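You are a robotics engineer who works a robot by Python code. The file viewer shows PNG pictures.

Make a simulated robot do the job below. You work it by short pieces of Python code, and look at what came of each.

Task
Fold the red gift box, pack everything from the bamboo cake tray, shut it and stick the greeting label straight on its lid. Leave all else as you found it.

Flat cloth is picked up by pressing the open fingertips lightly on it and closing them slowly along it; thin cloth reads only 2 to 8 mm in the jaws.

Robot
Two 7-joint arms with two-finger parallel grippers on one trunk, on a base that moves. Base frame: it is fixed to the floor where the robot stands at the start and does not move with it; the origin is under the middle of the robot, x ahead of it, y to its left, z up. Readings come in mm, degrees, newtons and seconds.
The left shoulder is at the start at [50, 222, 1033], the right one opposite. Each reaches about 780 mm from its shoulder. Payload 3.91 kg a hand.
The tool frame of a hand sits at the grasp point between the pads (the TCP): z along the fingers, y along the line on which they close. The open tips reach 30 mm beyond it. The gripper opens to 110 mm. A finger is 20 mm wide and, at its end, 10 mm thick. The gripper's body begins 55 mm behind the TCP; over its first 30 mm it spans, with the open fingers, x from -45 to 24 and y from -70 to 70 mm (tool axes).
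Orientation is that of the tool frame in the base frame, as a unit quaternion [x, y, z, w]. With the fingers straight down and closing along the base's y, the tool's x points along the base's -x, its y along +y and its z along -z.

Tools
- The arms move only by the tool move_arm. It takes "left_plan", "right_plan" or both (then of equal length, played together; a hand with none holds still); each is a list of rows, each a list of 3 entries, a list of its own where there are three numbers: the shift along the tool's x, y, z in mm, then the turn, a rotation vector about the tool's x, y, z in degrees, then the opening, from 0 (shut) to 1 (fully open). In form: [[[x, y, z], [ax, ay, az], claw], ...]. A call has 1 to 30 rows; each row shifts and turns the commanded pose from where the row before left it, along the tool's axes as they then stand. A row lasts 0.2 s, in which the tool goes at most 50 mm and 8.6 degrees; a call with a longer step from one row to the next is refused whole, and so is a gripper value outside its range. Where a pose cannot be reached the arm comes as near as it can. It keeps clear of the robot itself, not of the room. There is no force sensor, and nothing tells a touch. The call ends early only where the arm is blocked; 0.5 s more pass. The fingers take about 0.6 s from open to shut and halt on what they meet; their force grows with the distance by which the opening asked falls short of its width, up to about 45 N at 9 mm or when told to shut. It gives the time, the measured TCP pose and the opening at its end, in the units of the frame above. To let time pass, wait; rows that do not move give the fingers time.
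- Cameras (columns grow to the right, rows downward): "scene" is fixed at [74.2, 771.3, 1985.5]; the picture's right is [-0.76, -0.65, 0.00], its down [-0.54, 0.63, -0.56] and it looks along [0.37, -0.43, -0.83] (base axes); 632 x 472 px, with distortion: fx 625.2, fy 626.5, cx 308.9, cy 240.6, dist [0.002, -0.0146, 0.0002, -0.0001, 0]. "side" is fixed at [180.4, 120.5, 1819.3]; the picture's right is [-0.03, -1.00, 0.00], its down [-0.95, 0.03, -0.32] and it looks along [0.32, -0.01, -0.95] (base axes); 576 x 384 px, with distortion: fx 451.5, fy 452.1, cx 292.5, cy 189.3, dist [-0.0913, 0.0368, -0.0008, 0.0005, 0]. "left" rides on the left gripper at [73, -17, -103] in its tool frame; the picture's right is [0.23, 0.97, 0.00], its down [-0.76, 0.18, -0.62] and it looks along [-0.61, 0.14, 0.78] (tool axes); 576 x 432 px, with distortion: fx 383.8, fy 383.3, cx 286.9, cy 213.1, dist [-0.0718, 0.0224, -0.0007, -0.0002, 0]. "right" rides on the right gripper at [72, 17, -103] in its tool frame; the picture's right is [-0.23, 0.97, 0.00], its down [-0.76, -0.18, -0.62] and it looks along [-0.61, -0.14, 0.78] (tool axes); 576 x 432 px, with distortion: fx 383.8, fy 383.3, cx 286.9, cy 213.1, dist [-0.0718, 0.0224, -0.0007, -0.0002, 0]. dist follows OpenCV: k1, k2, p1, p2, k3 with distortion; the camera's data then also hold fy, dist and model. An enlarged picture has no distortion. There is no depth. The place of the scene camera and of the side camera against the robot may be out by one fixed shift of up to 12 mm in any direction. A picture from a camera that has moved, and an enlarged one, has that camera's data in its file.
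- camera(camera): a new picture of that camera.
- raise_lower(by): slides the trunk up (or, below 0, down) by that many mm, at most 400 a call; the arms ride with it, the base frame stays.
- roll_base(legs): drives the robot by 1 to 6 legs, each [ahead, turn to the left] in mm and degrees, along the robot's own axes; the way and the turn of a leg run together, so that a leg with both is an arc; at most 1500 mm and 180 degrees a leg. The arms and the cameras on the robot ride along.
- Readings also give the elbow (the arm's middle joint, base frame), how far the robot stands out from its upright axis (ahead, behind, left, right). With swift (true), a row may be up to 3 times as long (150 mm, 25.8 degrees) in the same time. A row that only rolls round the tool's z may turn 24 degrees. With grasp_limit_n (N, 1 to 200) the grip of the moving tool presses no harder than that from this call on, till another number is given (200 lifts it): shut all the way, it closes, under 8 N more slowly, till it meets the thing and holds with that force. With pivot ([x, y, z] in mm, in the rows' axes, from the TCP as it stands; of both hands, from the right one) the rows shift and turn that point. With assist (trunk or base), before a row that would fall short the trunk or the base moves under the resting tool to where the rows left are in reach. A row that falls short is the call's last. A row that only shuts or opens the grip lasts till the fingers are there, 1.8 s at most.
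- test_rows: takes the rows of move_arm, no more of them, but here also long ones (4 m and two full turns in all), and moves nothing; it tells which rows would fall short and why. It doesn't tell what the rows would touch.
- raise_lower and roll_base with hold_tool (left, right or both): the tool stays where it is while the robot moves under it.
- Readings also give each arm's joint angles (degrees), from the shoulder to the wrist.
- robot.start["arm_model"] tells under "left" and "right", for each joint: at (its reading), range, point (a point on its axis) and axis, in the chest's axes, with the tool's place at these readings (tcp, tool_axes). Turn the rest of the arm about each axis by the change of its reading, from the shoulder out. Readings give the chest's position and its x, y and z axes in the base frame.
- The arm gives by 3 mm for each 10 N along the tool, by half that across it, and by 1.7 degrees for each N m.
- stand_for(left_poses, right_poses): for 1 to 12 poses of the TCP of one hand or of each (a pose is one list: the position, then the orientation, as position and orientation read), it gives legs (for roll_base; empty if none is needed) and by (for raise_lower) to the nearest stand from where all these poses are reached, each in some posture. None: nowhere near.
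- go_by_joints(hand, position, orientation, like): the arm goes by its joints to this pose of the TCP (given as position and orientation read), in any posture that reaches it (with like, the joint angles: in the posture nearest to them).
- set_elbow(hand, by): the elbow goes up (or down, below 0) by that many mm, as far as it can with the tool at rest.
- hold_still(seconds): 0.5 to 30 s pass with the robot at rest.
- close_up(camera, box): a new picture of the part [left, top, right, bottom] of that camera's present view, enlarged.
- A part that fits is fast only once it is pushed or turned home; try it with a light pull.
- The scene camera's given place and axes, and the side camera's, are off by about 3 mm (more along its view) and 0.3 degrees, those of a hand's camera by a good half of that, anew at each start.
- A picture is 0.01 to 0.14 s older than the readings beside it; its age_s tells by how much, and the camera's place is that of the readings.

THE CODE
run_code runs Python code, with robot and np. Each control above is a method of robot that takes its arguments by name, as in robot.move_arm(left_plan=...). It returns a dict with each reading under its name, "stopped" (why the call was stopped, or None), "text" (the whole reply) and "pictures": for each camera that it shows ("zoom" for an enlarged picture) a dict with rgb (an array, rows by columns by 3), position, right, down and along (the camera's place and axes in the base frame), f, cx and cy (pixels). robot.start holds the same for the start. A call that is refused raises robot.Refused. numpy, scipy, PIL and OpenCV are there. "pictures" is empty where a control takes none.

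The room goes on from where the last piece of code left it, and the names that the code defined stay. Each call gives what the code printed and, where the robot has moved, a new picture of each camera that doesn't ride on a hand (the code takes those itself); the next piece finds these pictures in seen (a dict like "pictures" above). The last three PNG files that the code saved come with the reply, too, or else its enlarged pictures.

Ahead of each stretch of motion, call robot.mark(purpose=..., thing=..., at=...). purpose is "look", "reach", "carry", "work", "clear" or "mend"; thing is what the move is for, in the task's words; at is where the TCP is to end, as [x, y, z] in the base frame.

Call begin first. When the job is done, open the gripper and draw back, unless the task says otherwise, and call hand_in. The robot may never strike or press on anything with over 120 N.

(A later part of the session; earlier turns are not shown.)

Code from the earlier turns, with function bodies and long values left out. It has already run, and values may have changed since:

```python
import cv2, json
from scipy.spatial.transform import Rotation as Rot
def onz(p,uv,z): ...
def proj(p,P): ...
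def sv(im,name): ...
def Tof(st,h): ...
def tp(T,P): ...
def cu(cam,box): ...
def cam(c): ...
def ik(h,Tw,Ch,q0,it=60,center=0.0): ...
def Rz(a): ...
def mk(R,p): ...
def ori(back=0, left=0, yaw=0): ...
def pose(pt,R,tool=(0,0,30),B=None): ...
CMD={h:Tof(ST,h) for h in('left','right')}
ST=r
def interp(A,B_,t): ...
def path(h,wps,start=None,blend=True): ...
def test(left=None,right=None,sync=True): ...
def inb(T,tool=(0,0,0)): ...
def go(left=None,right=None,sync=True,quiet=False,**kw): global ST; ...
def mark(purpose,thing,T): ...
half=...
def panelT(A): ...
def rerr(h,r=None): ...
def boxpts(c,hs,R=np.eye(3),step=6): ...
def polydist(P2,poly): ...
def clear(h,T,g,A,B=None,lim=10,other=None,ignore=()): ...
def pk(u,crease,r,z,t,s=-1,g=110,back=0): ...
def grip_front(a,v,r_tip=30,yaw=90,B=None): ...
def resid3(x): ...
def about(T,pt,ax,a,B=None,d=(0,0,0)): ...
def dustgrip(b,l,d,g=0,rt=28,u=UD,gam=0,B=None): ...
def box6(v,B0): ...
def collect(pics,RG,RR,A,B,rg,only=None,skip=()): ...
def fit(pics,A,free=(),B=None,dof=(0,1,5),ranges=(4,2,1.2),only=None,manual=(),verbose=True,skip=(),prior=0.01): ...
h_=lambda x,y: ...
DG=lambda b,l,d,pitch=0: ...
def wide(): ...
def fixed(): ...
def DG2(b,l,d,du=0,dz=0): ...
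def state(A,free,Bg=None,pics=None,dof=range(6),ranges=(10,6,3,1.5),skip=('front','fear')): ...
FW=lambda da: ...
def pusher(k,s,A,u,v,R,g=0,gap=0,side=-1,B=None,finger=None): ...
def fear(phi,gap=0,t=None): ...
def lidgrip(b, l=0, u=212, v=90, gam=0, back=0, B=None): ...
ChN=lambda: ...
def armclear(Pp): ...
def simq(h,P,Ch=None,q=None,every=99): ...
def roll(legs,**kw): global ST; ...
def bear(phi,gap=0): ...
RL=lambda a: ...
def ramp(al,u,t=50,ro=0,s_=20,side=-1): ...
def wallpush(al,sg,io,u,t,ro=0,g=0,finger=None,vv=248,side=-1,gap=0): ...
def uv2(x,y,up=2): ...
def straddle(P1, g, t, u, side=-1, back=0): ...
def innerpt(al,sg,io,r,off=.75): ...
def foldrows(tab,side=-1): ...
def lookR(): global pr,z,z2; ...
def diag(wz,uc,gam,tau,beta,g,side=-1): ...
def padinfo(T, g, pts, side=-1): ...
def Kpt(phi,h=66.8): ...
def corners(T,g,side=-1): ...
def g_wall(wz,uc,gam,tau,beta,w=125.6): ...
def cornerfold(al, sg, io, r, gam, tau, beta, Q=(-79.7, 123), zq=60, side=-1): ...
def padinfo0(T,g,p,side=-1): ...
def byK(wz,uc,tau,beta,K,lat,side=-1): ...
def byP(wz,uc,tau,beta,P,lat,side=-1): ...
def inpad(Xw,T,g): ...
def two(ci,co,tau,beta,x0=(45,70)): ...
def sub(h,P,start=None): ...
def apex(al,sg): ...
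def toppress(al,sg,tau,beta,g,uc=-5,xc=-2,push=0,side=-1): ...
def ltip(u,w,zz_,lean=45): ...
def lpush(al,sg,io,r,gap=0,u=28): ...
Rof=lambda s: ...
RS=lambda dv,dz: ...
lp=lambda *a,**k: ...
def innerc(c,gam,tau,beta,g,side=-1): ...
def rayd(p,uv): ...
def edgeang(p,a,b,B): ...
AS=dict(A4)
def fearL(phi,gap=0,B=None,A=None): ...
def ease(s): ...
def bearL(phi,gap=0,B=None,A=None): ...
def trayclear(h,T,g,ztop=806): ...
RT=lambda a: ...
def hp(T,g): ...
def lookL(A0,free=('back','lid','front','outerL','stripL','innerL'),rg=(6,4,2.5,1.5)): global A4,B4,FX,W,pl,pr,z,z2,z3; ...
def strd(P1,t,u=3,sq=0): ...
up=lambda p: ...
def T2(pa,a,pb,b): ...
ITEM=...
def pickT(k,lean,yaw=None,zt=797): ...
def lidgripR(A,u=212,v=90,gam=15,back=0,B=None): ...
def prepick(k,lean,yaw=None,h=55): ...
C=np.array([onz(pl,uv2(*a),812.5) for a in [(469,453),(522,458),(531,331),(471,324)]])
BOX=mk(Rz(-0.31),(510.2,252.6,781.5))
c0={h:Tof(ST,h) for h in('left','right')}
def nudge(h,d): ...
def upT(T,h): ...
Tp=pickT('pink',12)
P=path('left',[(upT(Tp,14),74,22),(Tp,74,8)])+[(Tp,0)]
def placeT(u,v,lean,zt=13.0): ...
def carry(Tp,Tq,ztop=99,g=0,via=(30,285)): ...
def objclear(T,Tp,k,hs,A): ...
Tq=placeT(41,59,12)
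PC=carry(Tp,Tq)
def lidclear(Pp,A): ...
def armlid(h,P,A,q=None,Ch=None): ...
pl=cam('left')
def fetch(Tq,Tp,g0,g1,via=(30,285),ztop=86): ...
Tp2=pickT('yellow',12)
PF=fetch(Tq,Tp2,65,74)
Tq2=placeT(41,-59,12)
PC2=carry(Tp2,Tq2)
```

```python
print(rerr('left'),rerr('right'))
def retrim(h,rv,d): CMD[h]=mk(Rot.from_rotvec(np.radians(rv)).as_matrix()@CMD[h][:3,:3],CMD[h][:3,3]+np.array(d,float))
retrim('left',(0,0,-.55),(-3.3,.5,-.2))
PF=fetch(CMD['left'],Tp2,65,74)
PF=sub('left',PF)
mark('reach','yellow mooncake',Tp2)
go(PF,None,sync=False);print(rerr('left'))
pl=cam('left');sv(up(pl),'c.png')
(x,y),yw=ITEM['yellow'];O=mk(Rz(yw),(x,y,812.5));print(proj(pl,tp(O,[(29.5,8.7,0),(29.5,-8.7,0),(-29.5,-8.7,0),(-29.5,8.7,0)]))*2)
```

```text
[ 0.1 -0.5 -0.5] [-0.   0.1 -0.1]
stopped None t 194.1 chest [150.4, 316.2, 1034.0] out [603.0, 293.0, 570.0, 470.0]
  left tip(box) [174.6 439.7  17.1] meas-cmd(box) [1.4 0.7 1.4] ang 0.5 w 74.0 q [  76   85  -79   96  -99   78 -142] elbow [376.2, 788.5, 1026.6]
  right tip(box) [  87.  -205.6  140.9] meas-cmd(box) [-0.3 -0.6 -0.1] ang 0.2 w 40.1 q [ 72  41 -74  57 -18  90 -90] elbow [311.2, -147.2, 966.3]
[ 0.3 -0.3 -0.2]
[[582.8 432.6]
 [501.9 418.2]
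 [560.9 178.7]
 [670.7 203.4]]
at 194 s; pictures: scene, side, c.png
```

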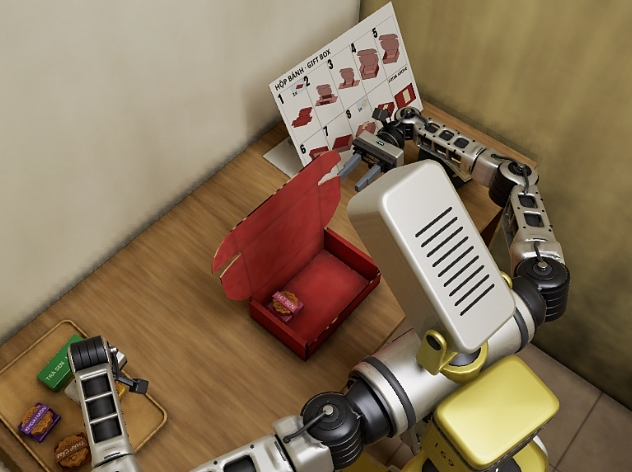

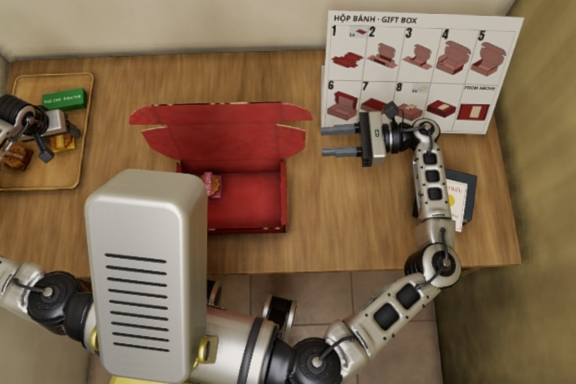

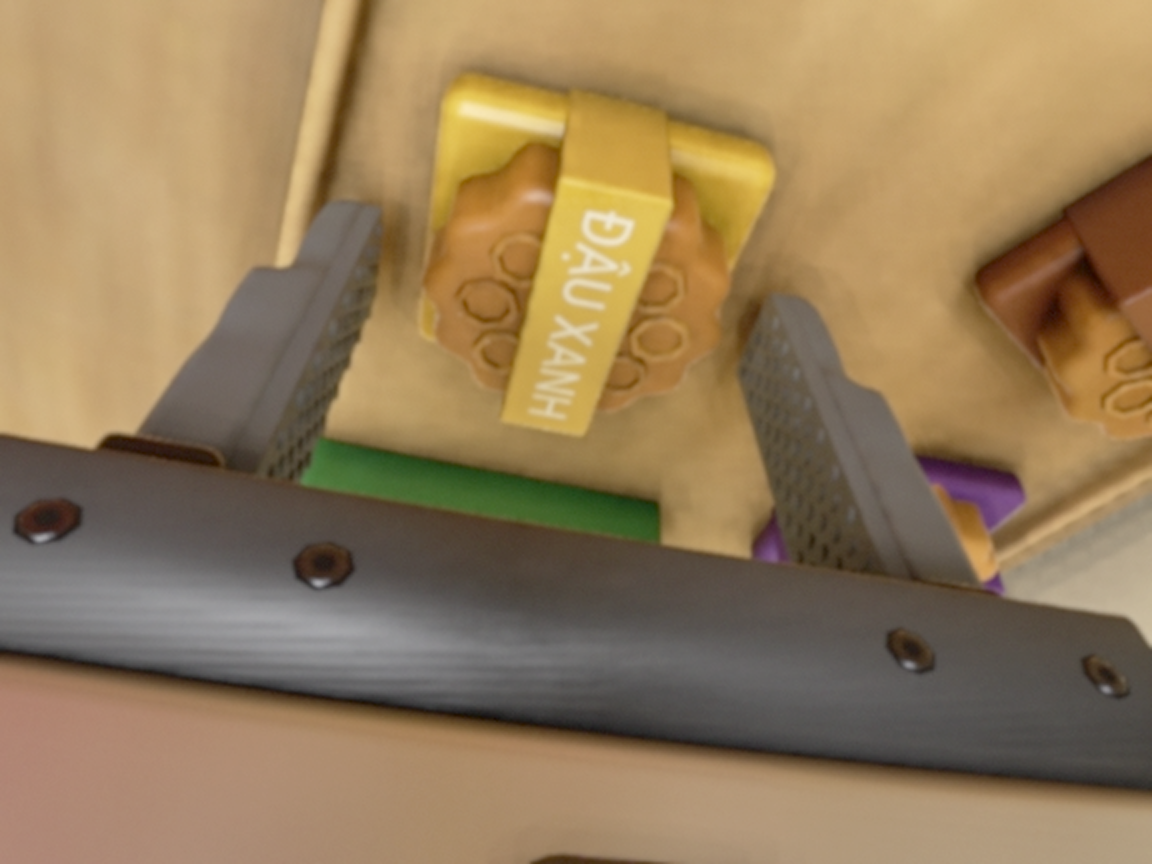

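```python
go([(Tp2,0)],None,sync=False,quiet=True);w=ST['left_width'];print('w',w)
if 53<w<61:
    Tq2=placeT(41,-59,12,13.6);PC2=carry(Tp2,Tq2)
    mark('carry','yellow mooncake',Tq2)
    go(PC2+[(Tq2,65)],None,sync=False);print(rerr('left'))
pl=cam('left');sv(up(pl),'c.png');sv(up(cu('scene',[240,220,380,350])),'a.png')
Tp3=pickT('brown',0,72.7,zt=796);PF=fetch(CMD['left'],Tp3,65,74);Tq3=placeT(-41,-59,0,12.0);PC3=carry(Tp3,Tq3)
def chk(PF,PC,Tp,k,hs,g=66):
    for i,(T,g_) in enumerate(PF):
        c=clear('left',T,g_,AS,lim=9)
        if c: print('f',i,c)
    for i,(T,g_) in enumerate(PC):
        c=clear('left',T,g,AS,lim=7,other=('right',CMD['right'],40));o=objclear(T,Tp,k,hs,AS)
        if c or o<12: print('c',i,o,c)
    armlid('left',PF+PC,AS);simq('left',PF+PC,every=7);print(test(PF,None,sync=False),test(PF+PC,None,sync=False))
chk(PF,PC3,Tp3,'brown',(29.5,29.5,13.3))
```

```text
w 57.2
stopped None t 200.5 chest [148.1, 316.3, 1031.9] out [603.0, 293.0, 309.0, 470.0]
  left tip(box) [ 44.  -58.6  12. ] meas-cmd(box) [ 1.4  0.3 -1.8] ang 0.4 w 65.7 q [  88   11  -92   99 -104   90  -77] elbow [550.9, 480.1, 1023.7]
  right tip(box) [  87.  -205.6  140.9] meas-cmd(box) [-0.3 -0.6 -0.1] ang 0.3 w 40.1 q [ 72  41 -74  57 -18  90 -89] elbow [309.5, -148.8, 962.6]
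[ 0.3 -0.3 -0. ]
f 0 {'fin-1>stripR': 7.9, 'fin-1>innerR': 7.2}
c 18 9.8 {}
c 19 7.1 {'fin-1>innerR': 6.7}
c 20 6.3 {'fin-1>innerR': 6.7}
c 21 5.5 {'fin-1>innerR': 6.7}
arm-lid 10 at 41, max j4 138
   left 0 [  91   12  -90   99 -101   93  -78] err 0 0 elbow [ 551.  479. 1037.]
   left 7 [ 93  61 -81 132 -89  99 -71] err 0 0 elbow [ 475.  718. 1045.]
   left 14 [ 90  95 -83  98 -90  95 -99] err 0 0 elbow [ 330.  806. 1034.]
   left 21 [  88   91  -84   81  -91   94 -103] err 0 0 elbow [ 346.  801. 1034.]
   left 28 [ 94  83 -78 136 -77 101 -78] err 0 0 elbow [ 384.  786. 1040.]
   left 35 [ 96  19 -82 113 -81  97 -66] err 0 0 elbow [ 552.  516. 1064.]
   left 41 [ 88  10 -91 105 -93  89 -70] err 0 0 elbow [ 549.  471. 1020.]
   arm clearance {'wall': 33}
20 rows: every row is in reach 42 rows: every row is in reach
at 201 s; pictures: scene, side, c.png, a.png
```

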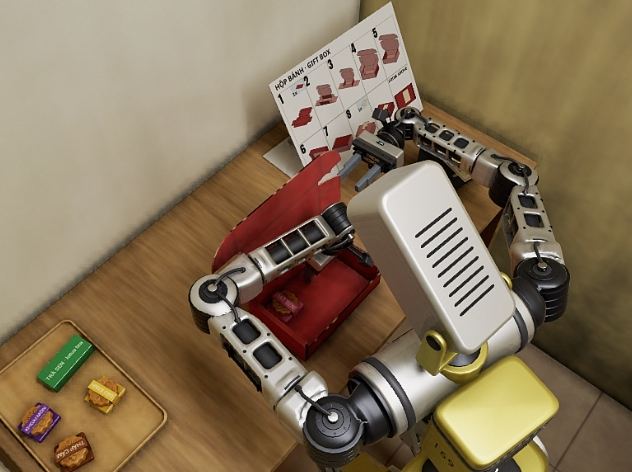

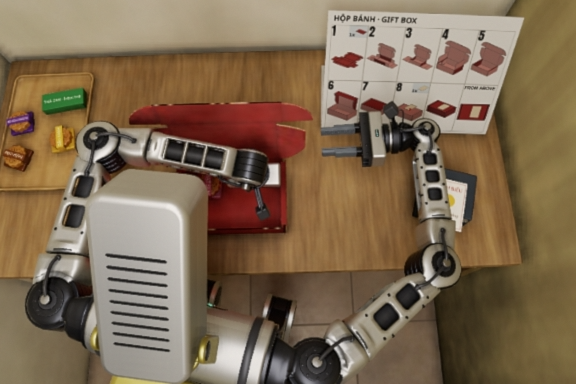

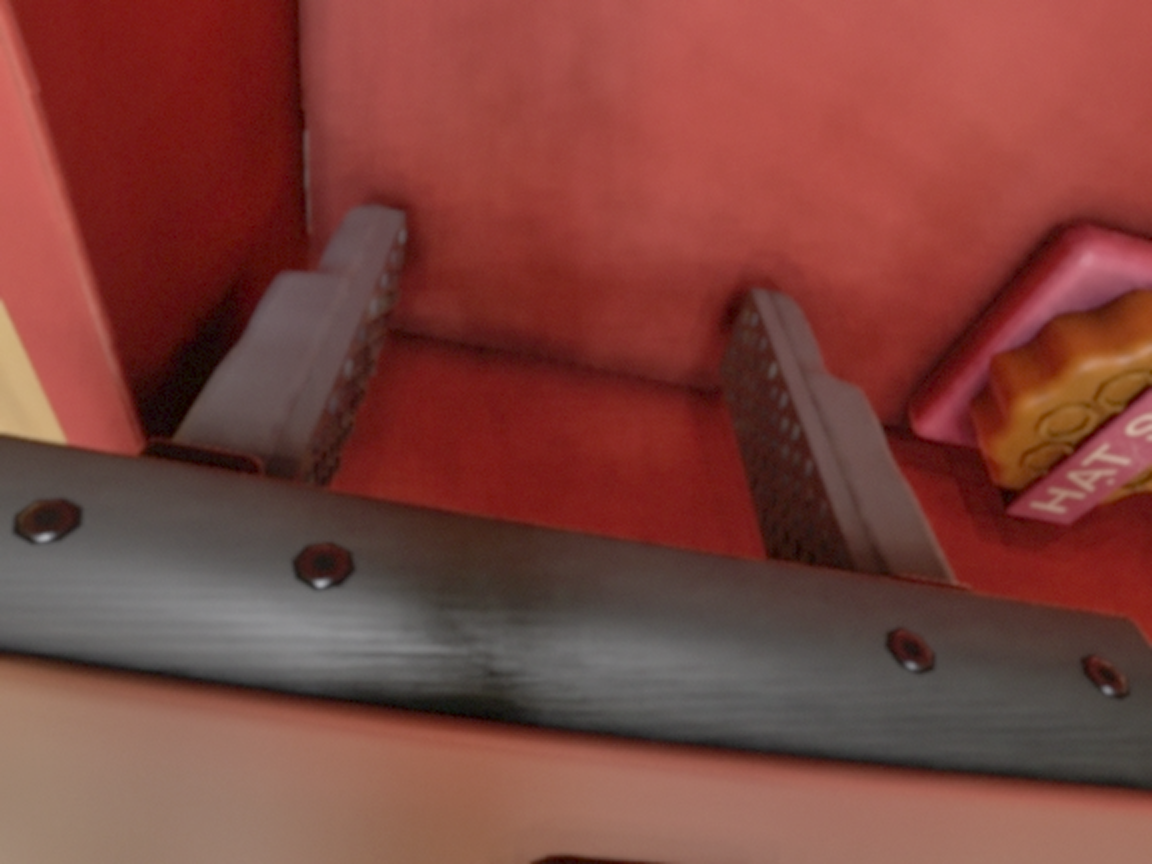

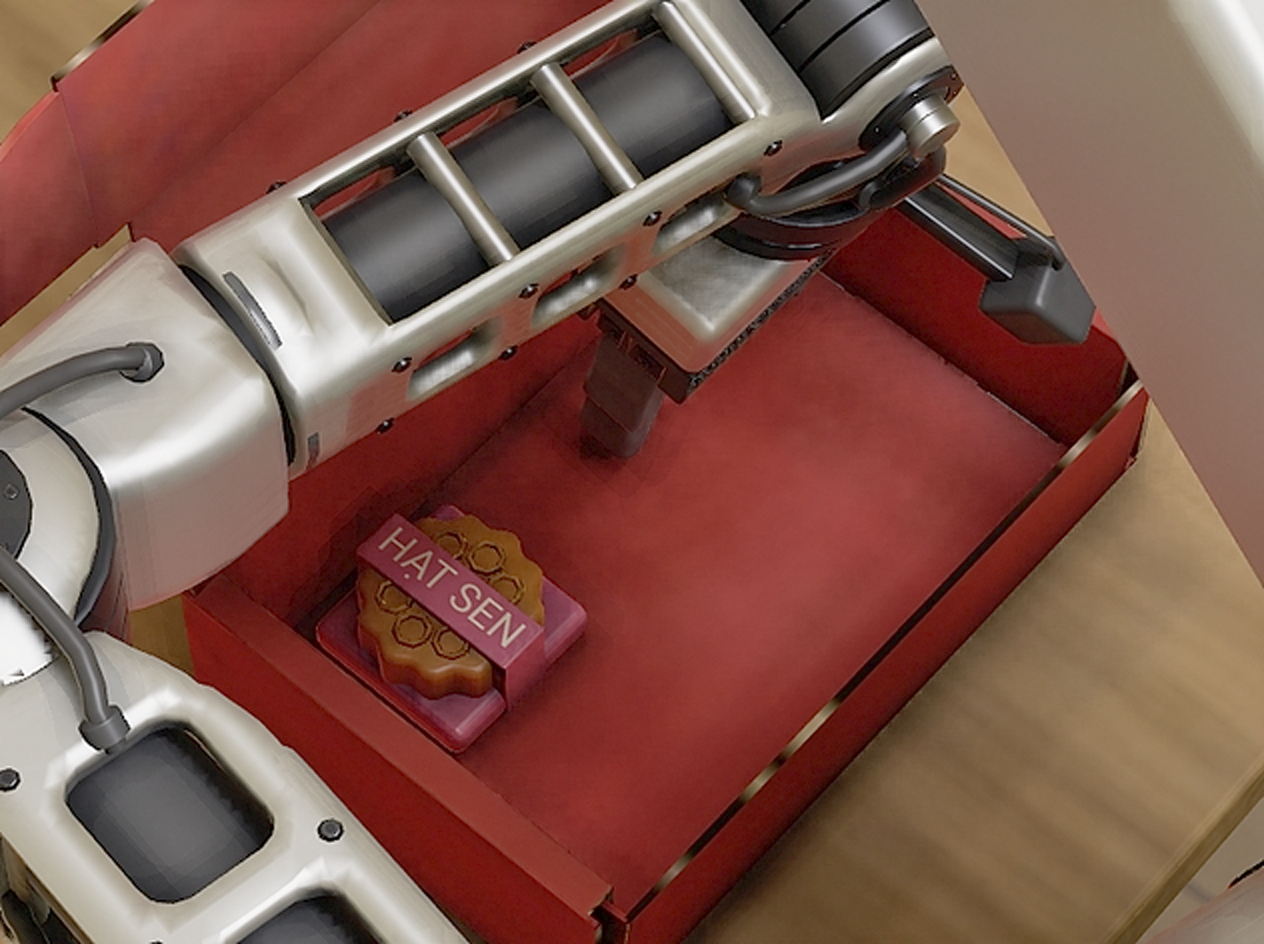

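```python
ta=cu('scene',[70,365,170,445]);tb=cu('side',[0,115,90,190])
def drawband(p,k):
    im=up(p).copy();(x,y),yw=ITEM[k];O=mk(Rz(yw),(x,y,812.5))
    for uv in proj(p,tp(O,[(29.5,8.7,0),(29.5,-8.7,0),(-29.5,-8.7,0),(-29.5,8.7,0)])): cv2.circle(im,(int(uv[0]*2+1),int(uv[1]*2+1)),4,(0,255,255),-1)
    return im
sv(drawband(ta,'yellow'),'a.png');sv(drawband(tb,'yellow'),'b.png');sv(up(cu('left',[430,100,576,280])),'c.png')
```

```text
at 201 s; pictures: a.png, b.png, c.png
```

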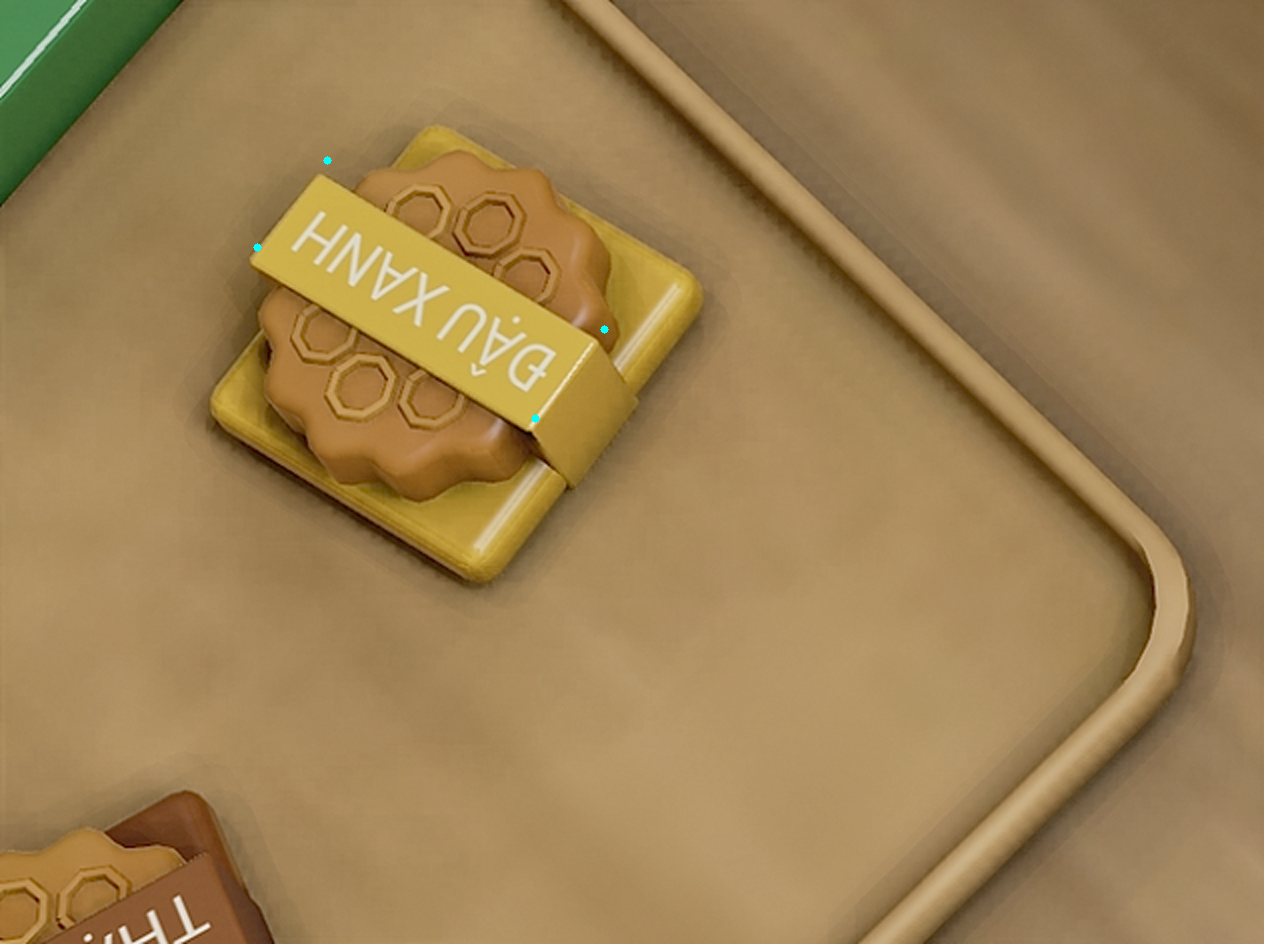

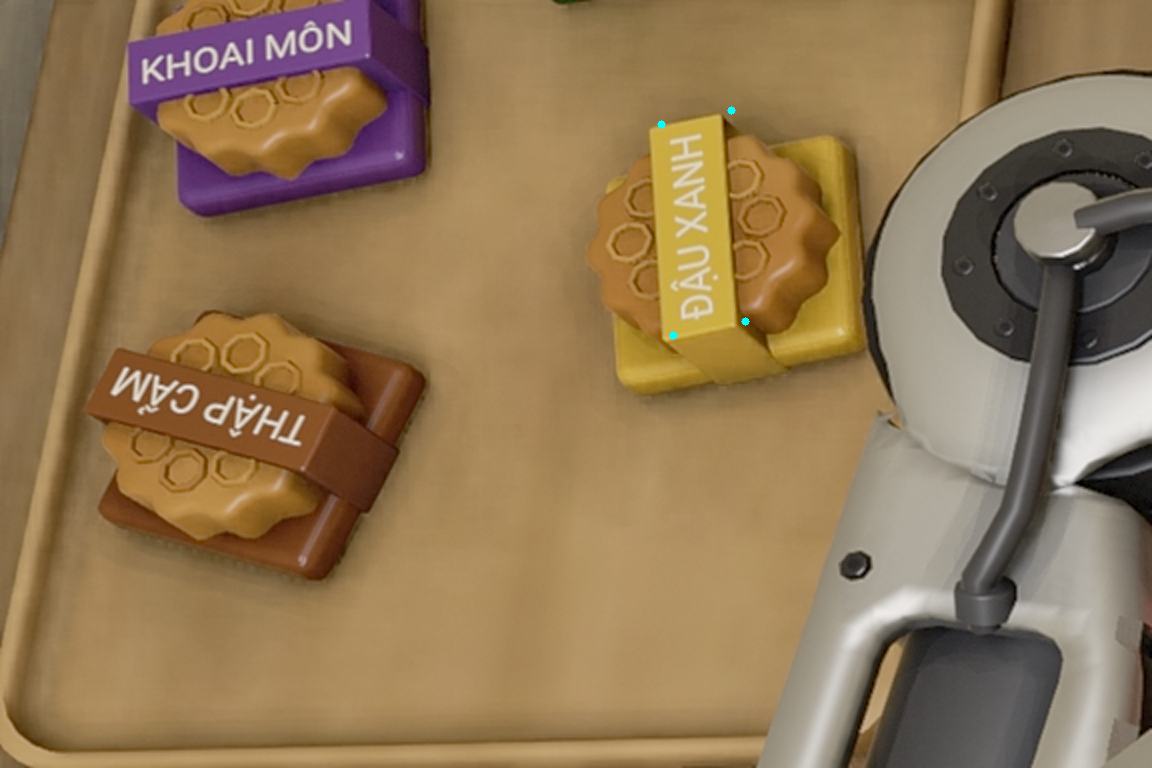

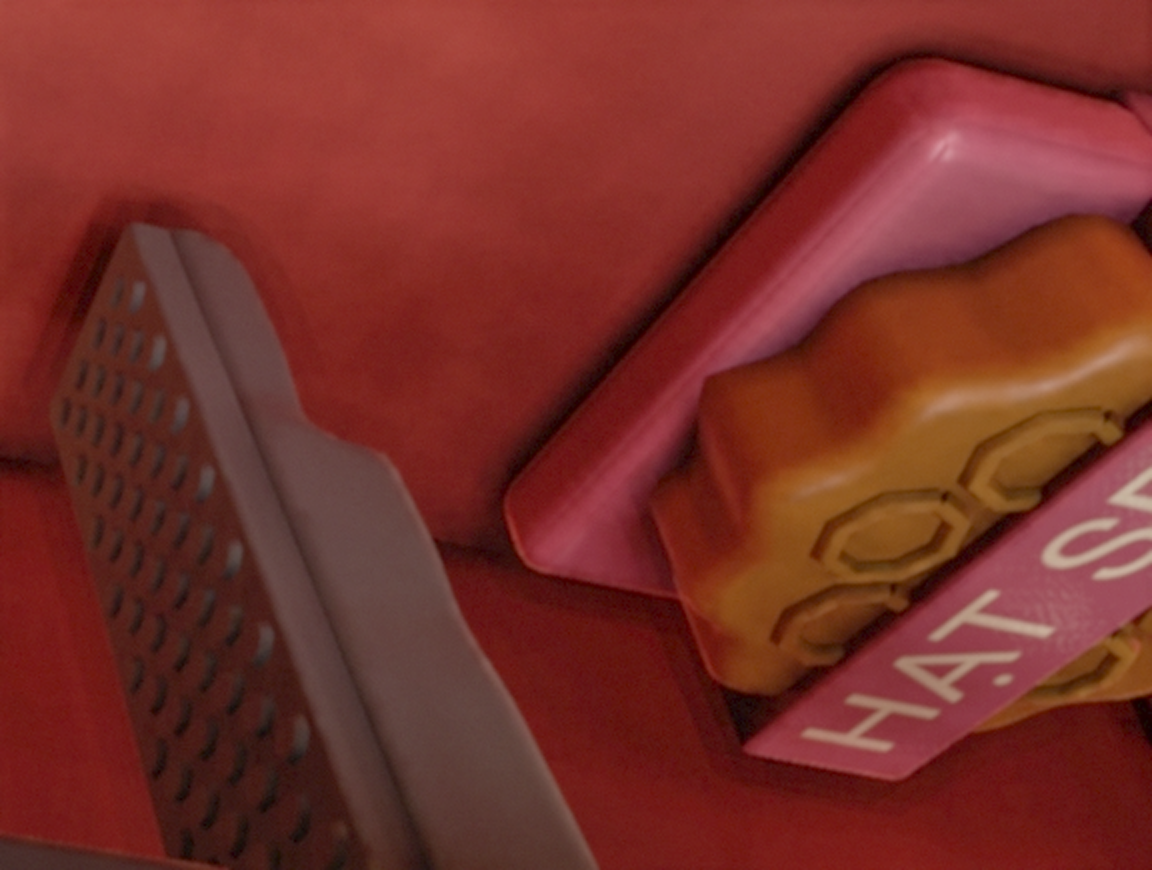

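```python
C=np.array([T2(ta,a,tb,b)[0] for a,b in (((251,262),(650,127)),((320,174),(722,114)),((597,341),(737,324)),((529,433),(661,338)))]);print(C.mean(0),np.degrees(np.arctan2(*((C[0]+C[1])-(C[2]+C[3]))[1::-1])))
ITEM['yellow']=((float(C.mean(0)[0])+.3,float(C.mean(0)[1])-.5),11.2)
Tp2=pickT('yellow',12,zt=790.3);PF=sub('left',fetch(CMD['left'],Tp2,65,70))
mark('mend','yellow mooncake',Tp2)
go(PF,None,sync=False);print(rerr('left'))
pl=cam('left');sv(up(pl),'c.png')
```

```text
[683.2 692.5 812.8] 11.30993247402017
stopped None t 204.8 chest [148.0, 316.3, 1031.9] out [603.0, 293.0, 569.0, 470.0]
  left tip(box) [175.  440.5   8.9] meas-cmd(box) [ 2.6 -0.1 -0.1] ang 0.2 w 69.6 q [  78   86  -82   96  -99   76 -142] elbow [373.8, 791.3, 1025.4]
  right tip(box) [  87.  -205.6  140.9] meas-cmd(box) [-0.3 -0.6 -0.1] ang 0.2 w 40.1 q [ 72  41 -74  57 -18  90 -89] elbow [309.5, -148.8, 962.6]
[ 0.  -0.1 -0.1]
at 205 s; pictures: scene, side, c.png
```

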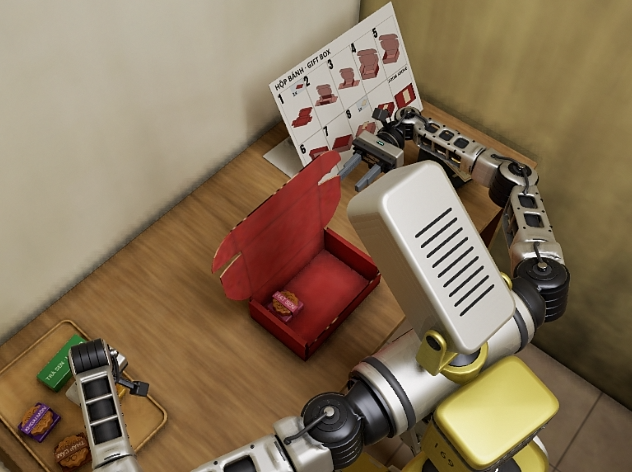

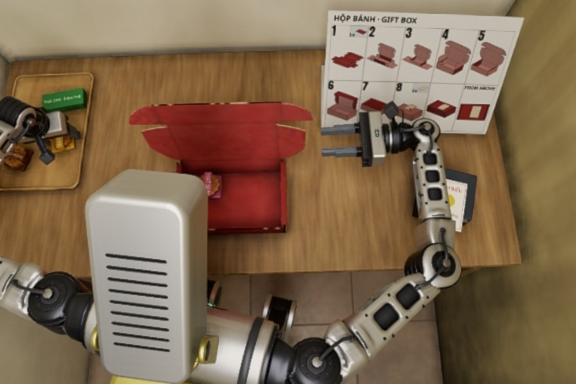

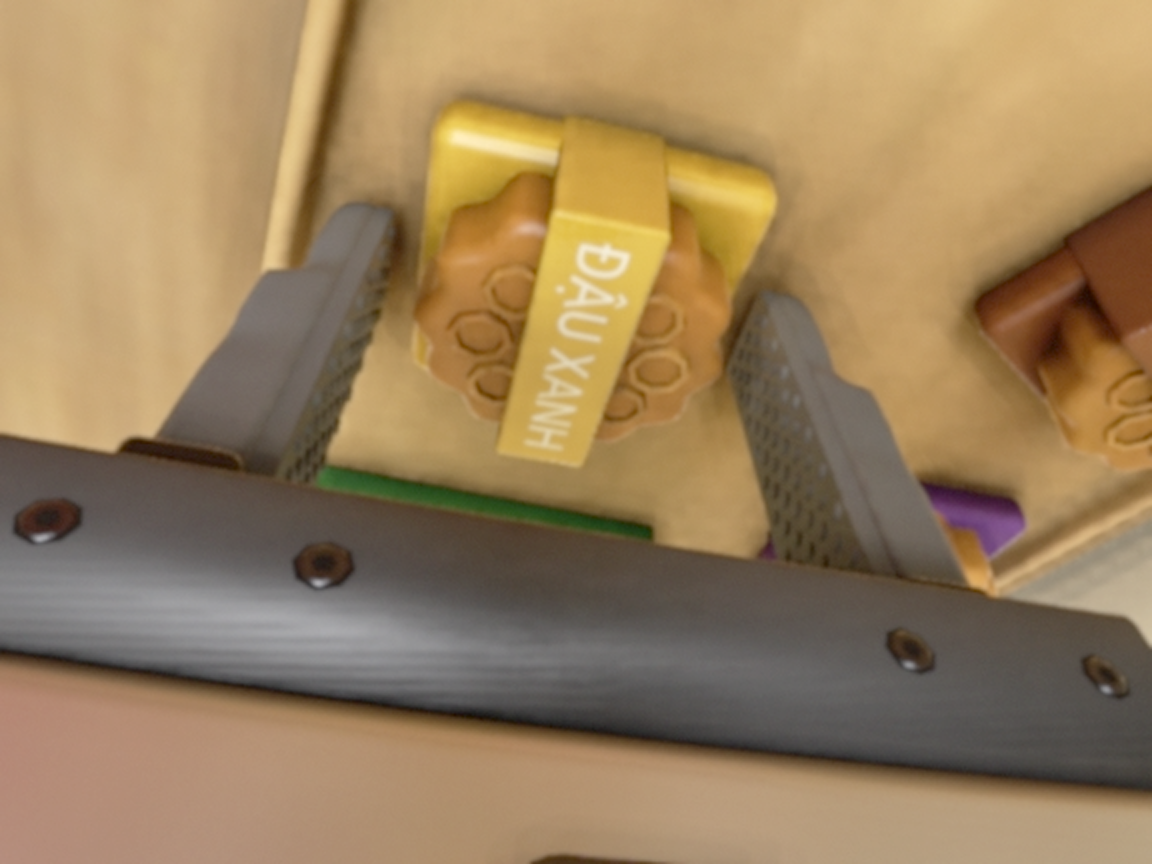

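```python
def carry(Tp,Tq,ztop=94,g=0,via=(30,285)):
    Ta=upT(Tp,42);Tb=upT(Tq,ztop-inb(Tq,(0,0,30))[2])
    Rm=interp(Ta,Tb,.55)[:3,:3]
    Tv=pose((min(via[0],inb(Tq,(0,0,30))[0]+25),via[1],ztop+2),BOX[:3,:3].T@Rm)
    return [(upT(Tp,7),g),(upT(Tp,22),g)]+path('left',[(Ta,g,22,15),(Tv,g,46,70),(Tb,g,42,14),(upT(Tq,14),g,26),(Tq,g,7)],start=(upT(Tp,22),g))
def pickplace(name,Tp,Tq,wr,gopen,lim=20):
    mark('reach',name,Tp)
    go([(Tp,0)],None,sync=False,quiet=True,grasp_limit_n=lim);w0=ST['left_width']
    if not wr[0]<w0<wr[1]: print('bad grip',w0);return False
    PC=carry(Tp,Tq);mark('carry',name,Tq)
    go(PC[:2],None,sync=False,quiet=True);w1=ST['left_width'];print('w',w0,w1)
    if abs(w1-w0)>1.2: print('width changed');return False
    go(PC[2:]+[(Tq,gopen)],None,sync=False);print(rerr('left'));return True
Tq2=placeT(41.5,-59,12,7.0)
pickplace('yellow mooncake',Tp2,Tq2,(53,61),65)
pl=cam('left');sv(up(pl),'c.png');sv(up(cu('scene',[240,220,380,350])),'a.png')
```

```text
w 56.6 56.3
stopped None t 211.0 chest [149.4, 316.6, 1031.0] out [602.0, 293.0, 308.0, 470.0]
  left tip(box) [ 43.6 -59.7   5.8] meas-cmd(box) [ 0.4 -0.9 -1.4] ang 0.6 w 65.4 q [  87   11  -92   98 -106   91  -78] elbow [548.8, 474.6, 1012.7]
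  right tip(box) [  87.  -205.6  140.9] meas-cmd(box) [-0.3 -0.6 -0.1] ang 0.2 w 40.1 q [ 72  41 -74  57 -18  90 -89] elbow [308.0, -146.4, 962.5]
[ 0.4 -0.5  0.1]
at 211 s; pictures: scene, side, c.png, a.png
```

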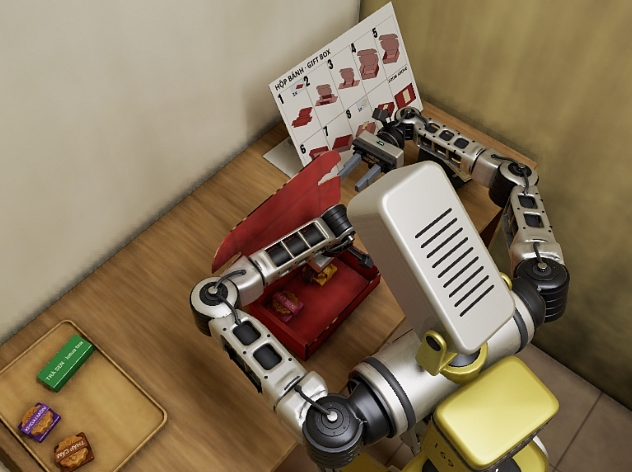

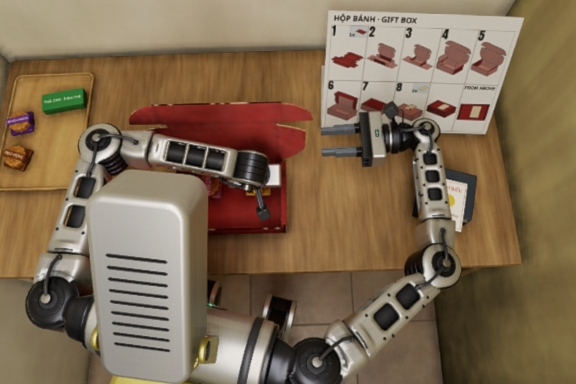

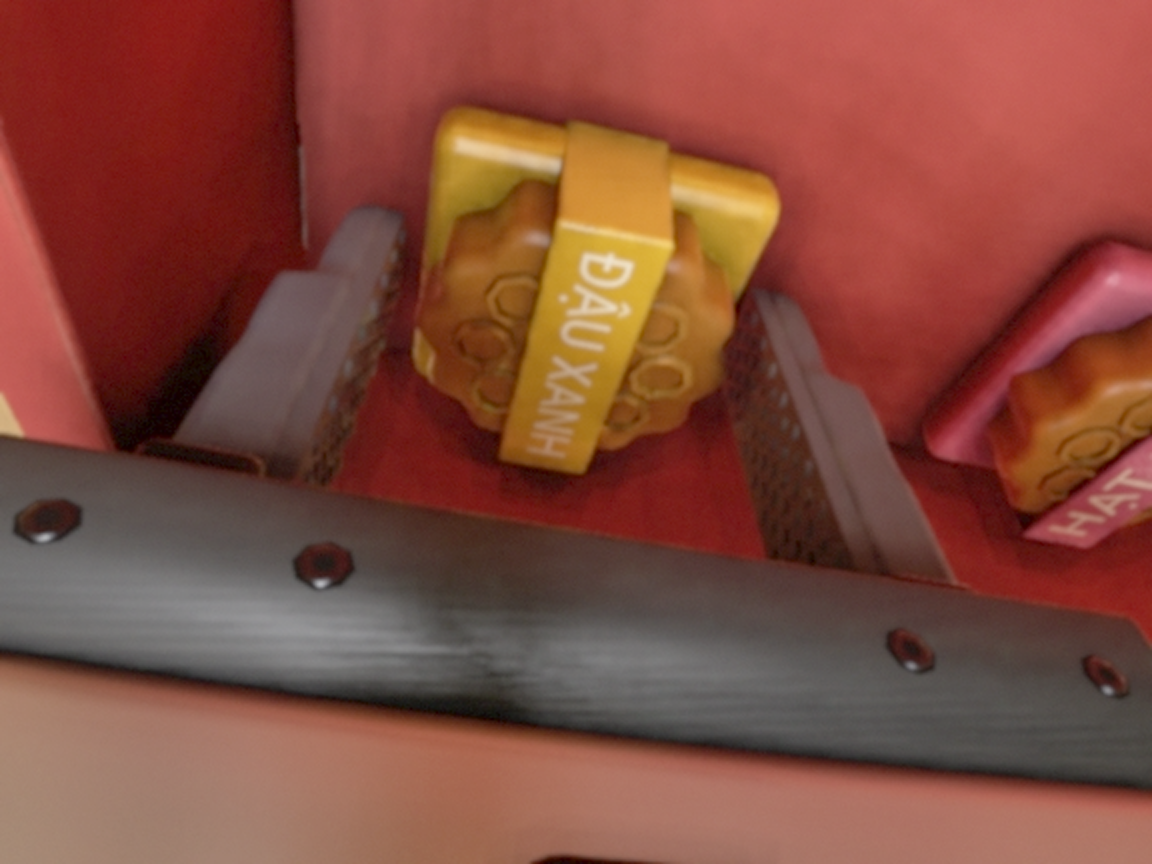

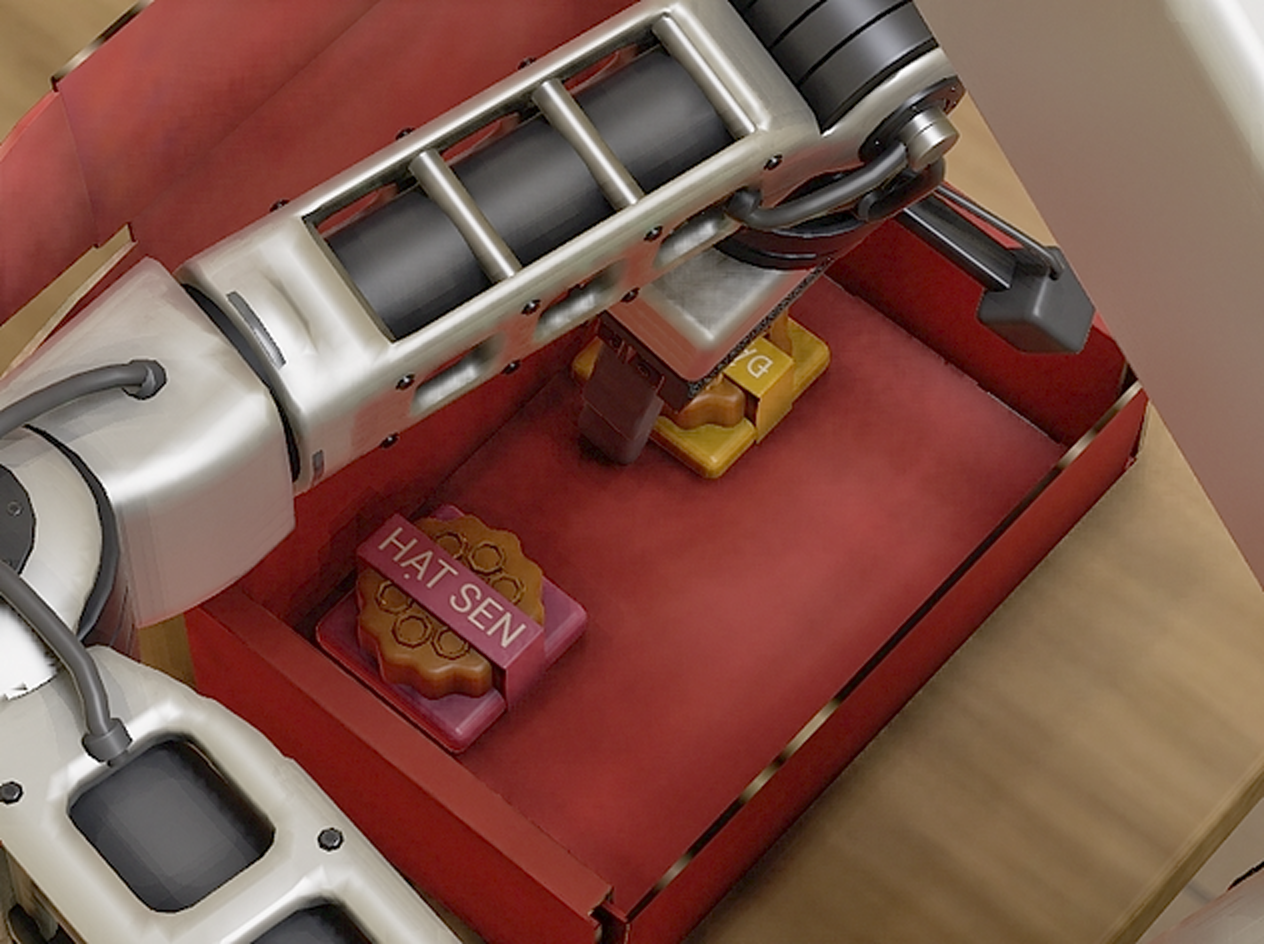

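```python
nudge('left',(.8,0,-.4))
Tp3=pickT('brown',0,72.7,zt=789.5);PF=sub('left',fetch(CMD['left'],Tp3,65,72))
t=test(PF,None,sync=False);print(t)
if 'every row is in reach' in t:
    mark('reach','brown mooncake',Tp3)
    go(PF,None,sync=False);print(rerr('left'))
    pl=cam('left');sv(up(pl),'c.png')
    za=cu('scene',[250,245,370,335]);zb=cu('side',[190,155,300,240]);sv(up(za),'a.png');sv(up(zb),'b.png')
```

```text
21 rows: every row is in reach
stopped None t 215.6 chest [149.5, 316.7, 1031.0] out [602.0, 293.0, 644.0, 470.0]
  left tip(box) [124.8 552.1   8.7] meas-cmd(box) [0.7 0.9 0.7] ang 0.5 w 71.5 q [  74   91  -79   79  -89   86 -104] elbow [349.2, 798.7, 1030.1]
  right tip(box) [  87.  -205.6  140.9] meas-cmd(box) [-0.3 -0.6 -0.1] ang 0.2 w 40.1 q [ 72  41 -74  57 -18  90 -89] elbow [308.0, -146.4, 962.5]
[ 0.2 -0.4 -0.3]
at 216 s; pictures: scene, side, c.png, a.png, b.png
```

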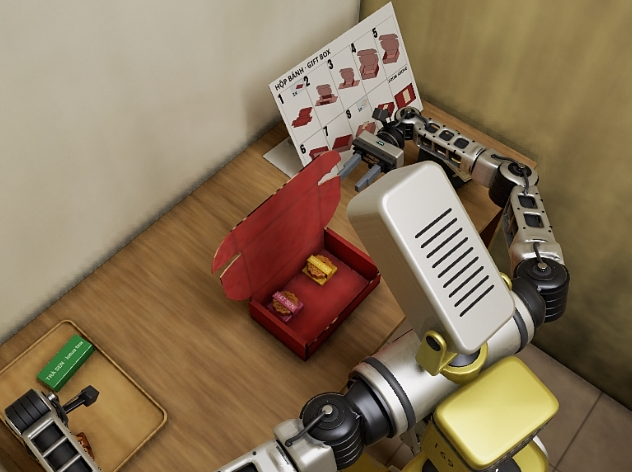

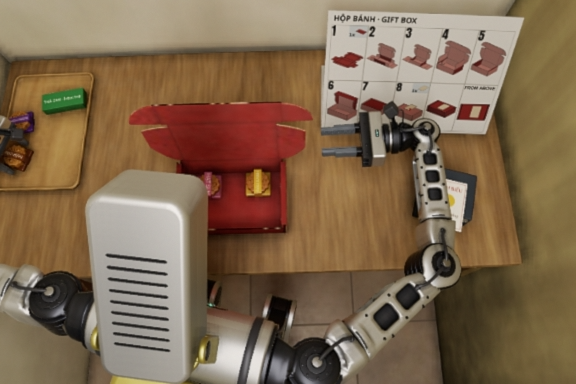

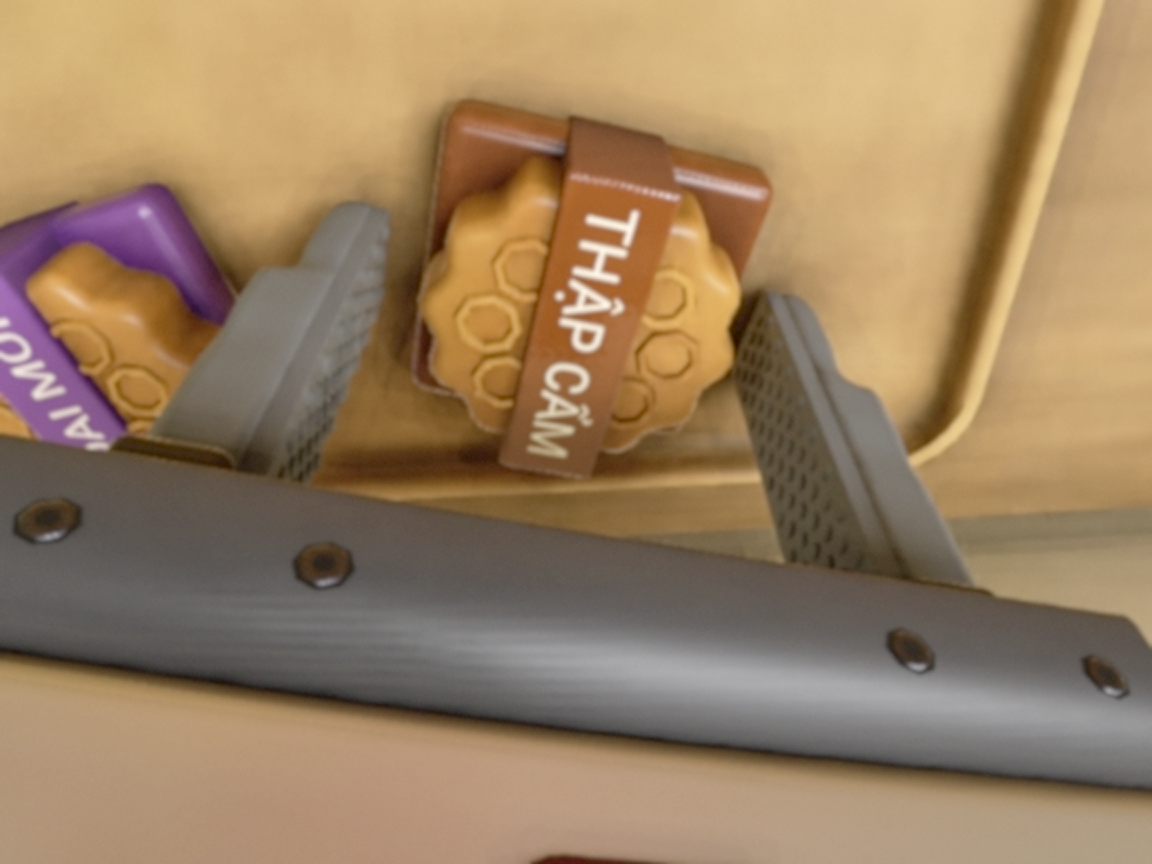

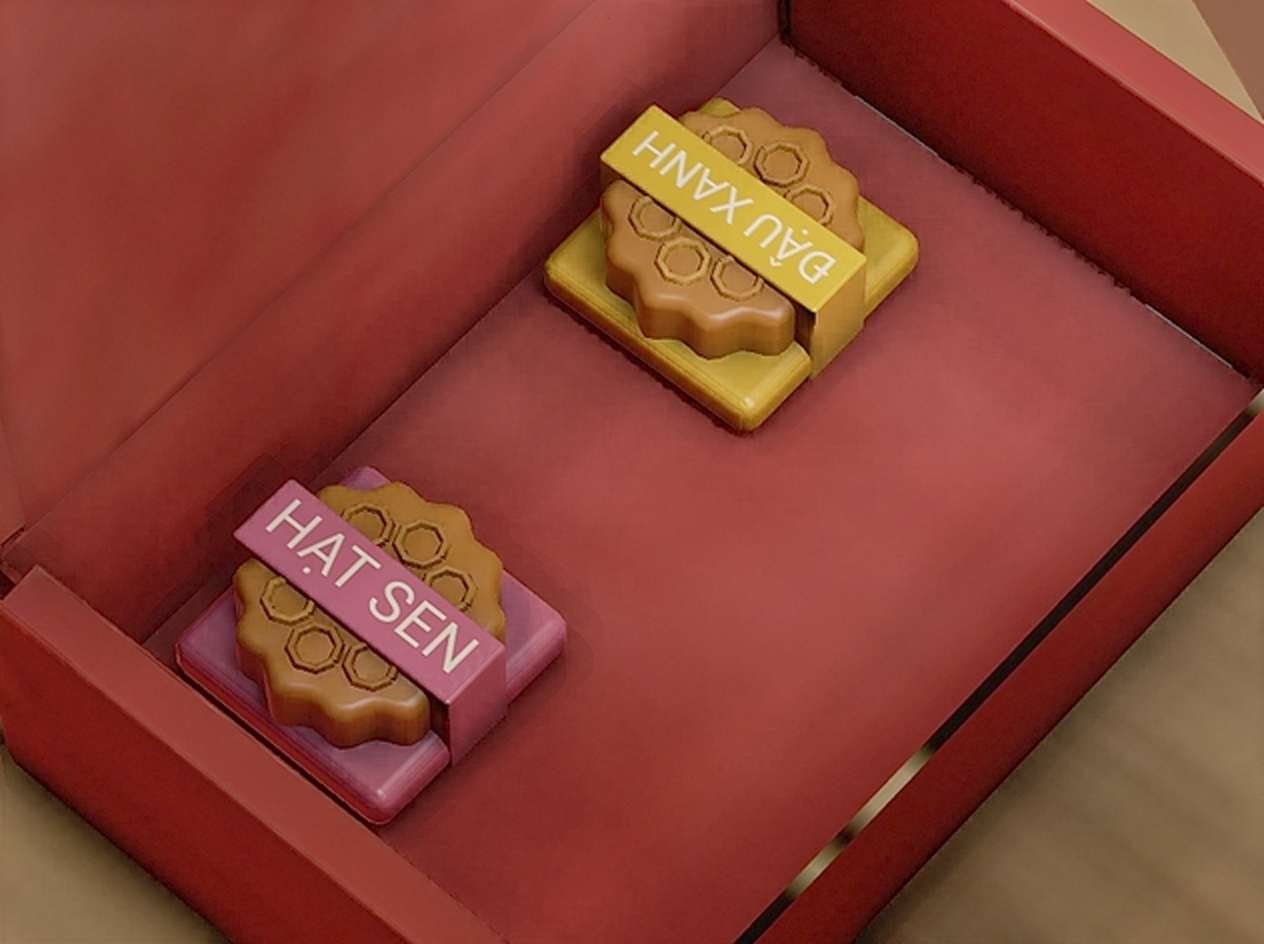

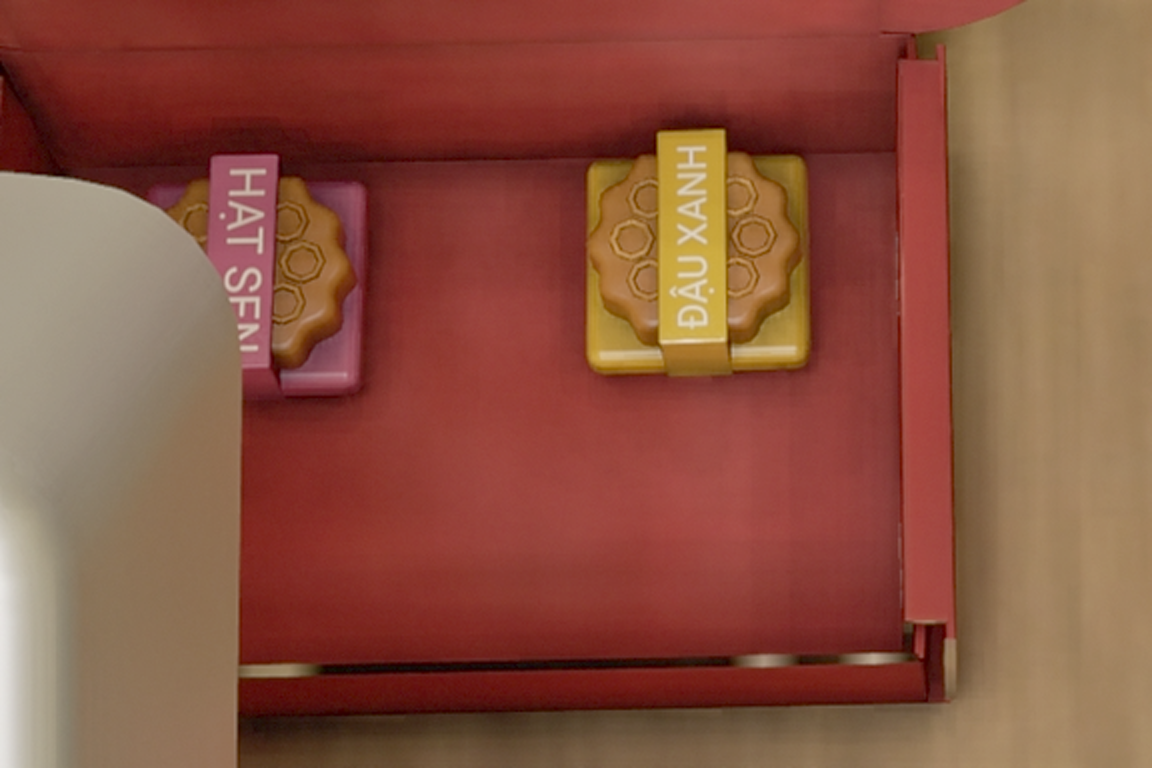

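```python
Bi=np.linalg.inv(BOX)
for nm,pts in (('pink',[(233,536),(292,479),(504,646),(447,703)]),('yellow',[(600,158),(654,105),(865,257),(812,312)])):
    print(nm,tp(Bi,np.array([onz(za,uv2(*a),809.5) for a in pts])).mean(0))
def inhand(pl,pts,z=812.5):
    C=np.array([onz(pl,uv2(*a),z) for a in pts]);Tm=Tof(ST,'left');c=tp(np.linalg.inv(Tm),C);d=(c[0]+c[1]-c[2]-c[3])/2
    print('in hand',c.mean(0).round(1),'yaw %.1f'%np.degrees(np.arctan2(d[1],d[0])));return c.mean(0)
c=inhand(pl,[(566,175),(681,199),(593,476),(499,463)])
Tq3=placeT(-43+c[0],-59,0,6.4)
pickplace('brown mooncake',Tp3,Tq3,(53,61),65)
pl=cam('left');sv(up(pl),'c.png');sv(up(cu('scene',[240,220,380,350])),'a.png')
```

```text
pink [37.6 58.7 28. ]
yellow [ 42.1 -59.8  28. ]
in hand [0.5 1.4 7.7] yaw -0.6
w 56.5 56.3
stopped None t 222.7 chest [149.9, 315.6, 1029.0] out [602.0, 293.0, 301.0, 470.0]
  left tip(box) [-41.8 -59.1   5.8] meas-cmd(box) [ 0.6 -0.2 -0.6] ang 0.4 w 64.5 q [ 85  10 -89 105 -95  91 -70] elbow [547.7, 467.9, 1001.9]
  right tip(box) [  87.  -205.6  140.9] meas-cmd(box) [-0.3 -0.6 -0.1] ang 0.3 w 40.1 q [ 72  42 -74  57 -18  90 -89] elbow [307.6, -147.8, 964.2]
[ 0.2 -0.2 -0.1]
at 223 s; pictures: scene, side, c.png, a.png
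```

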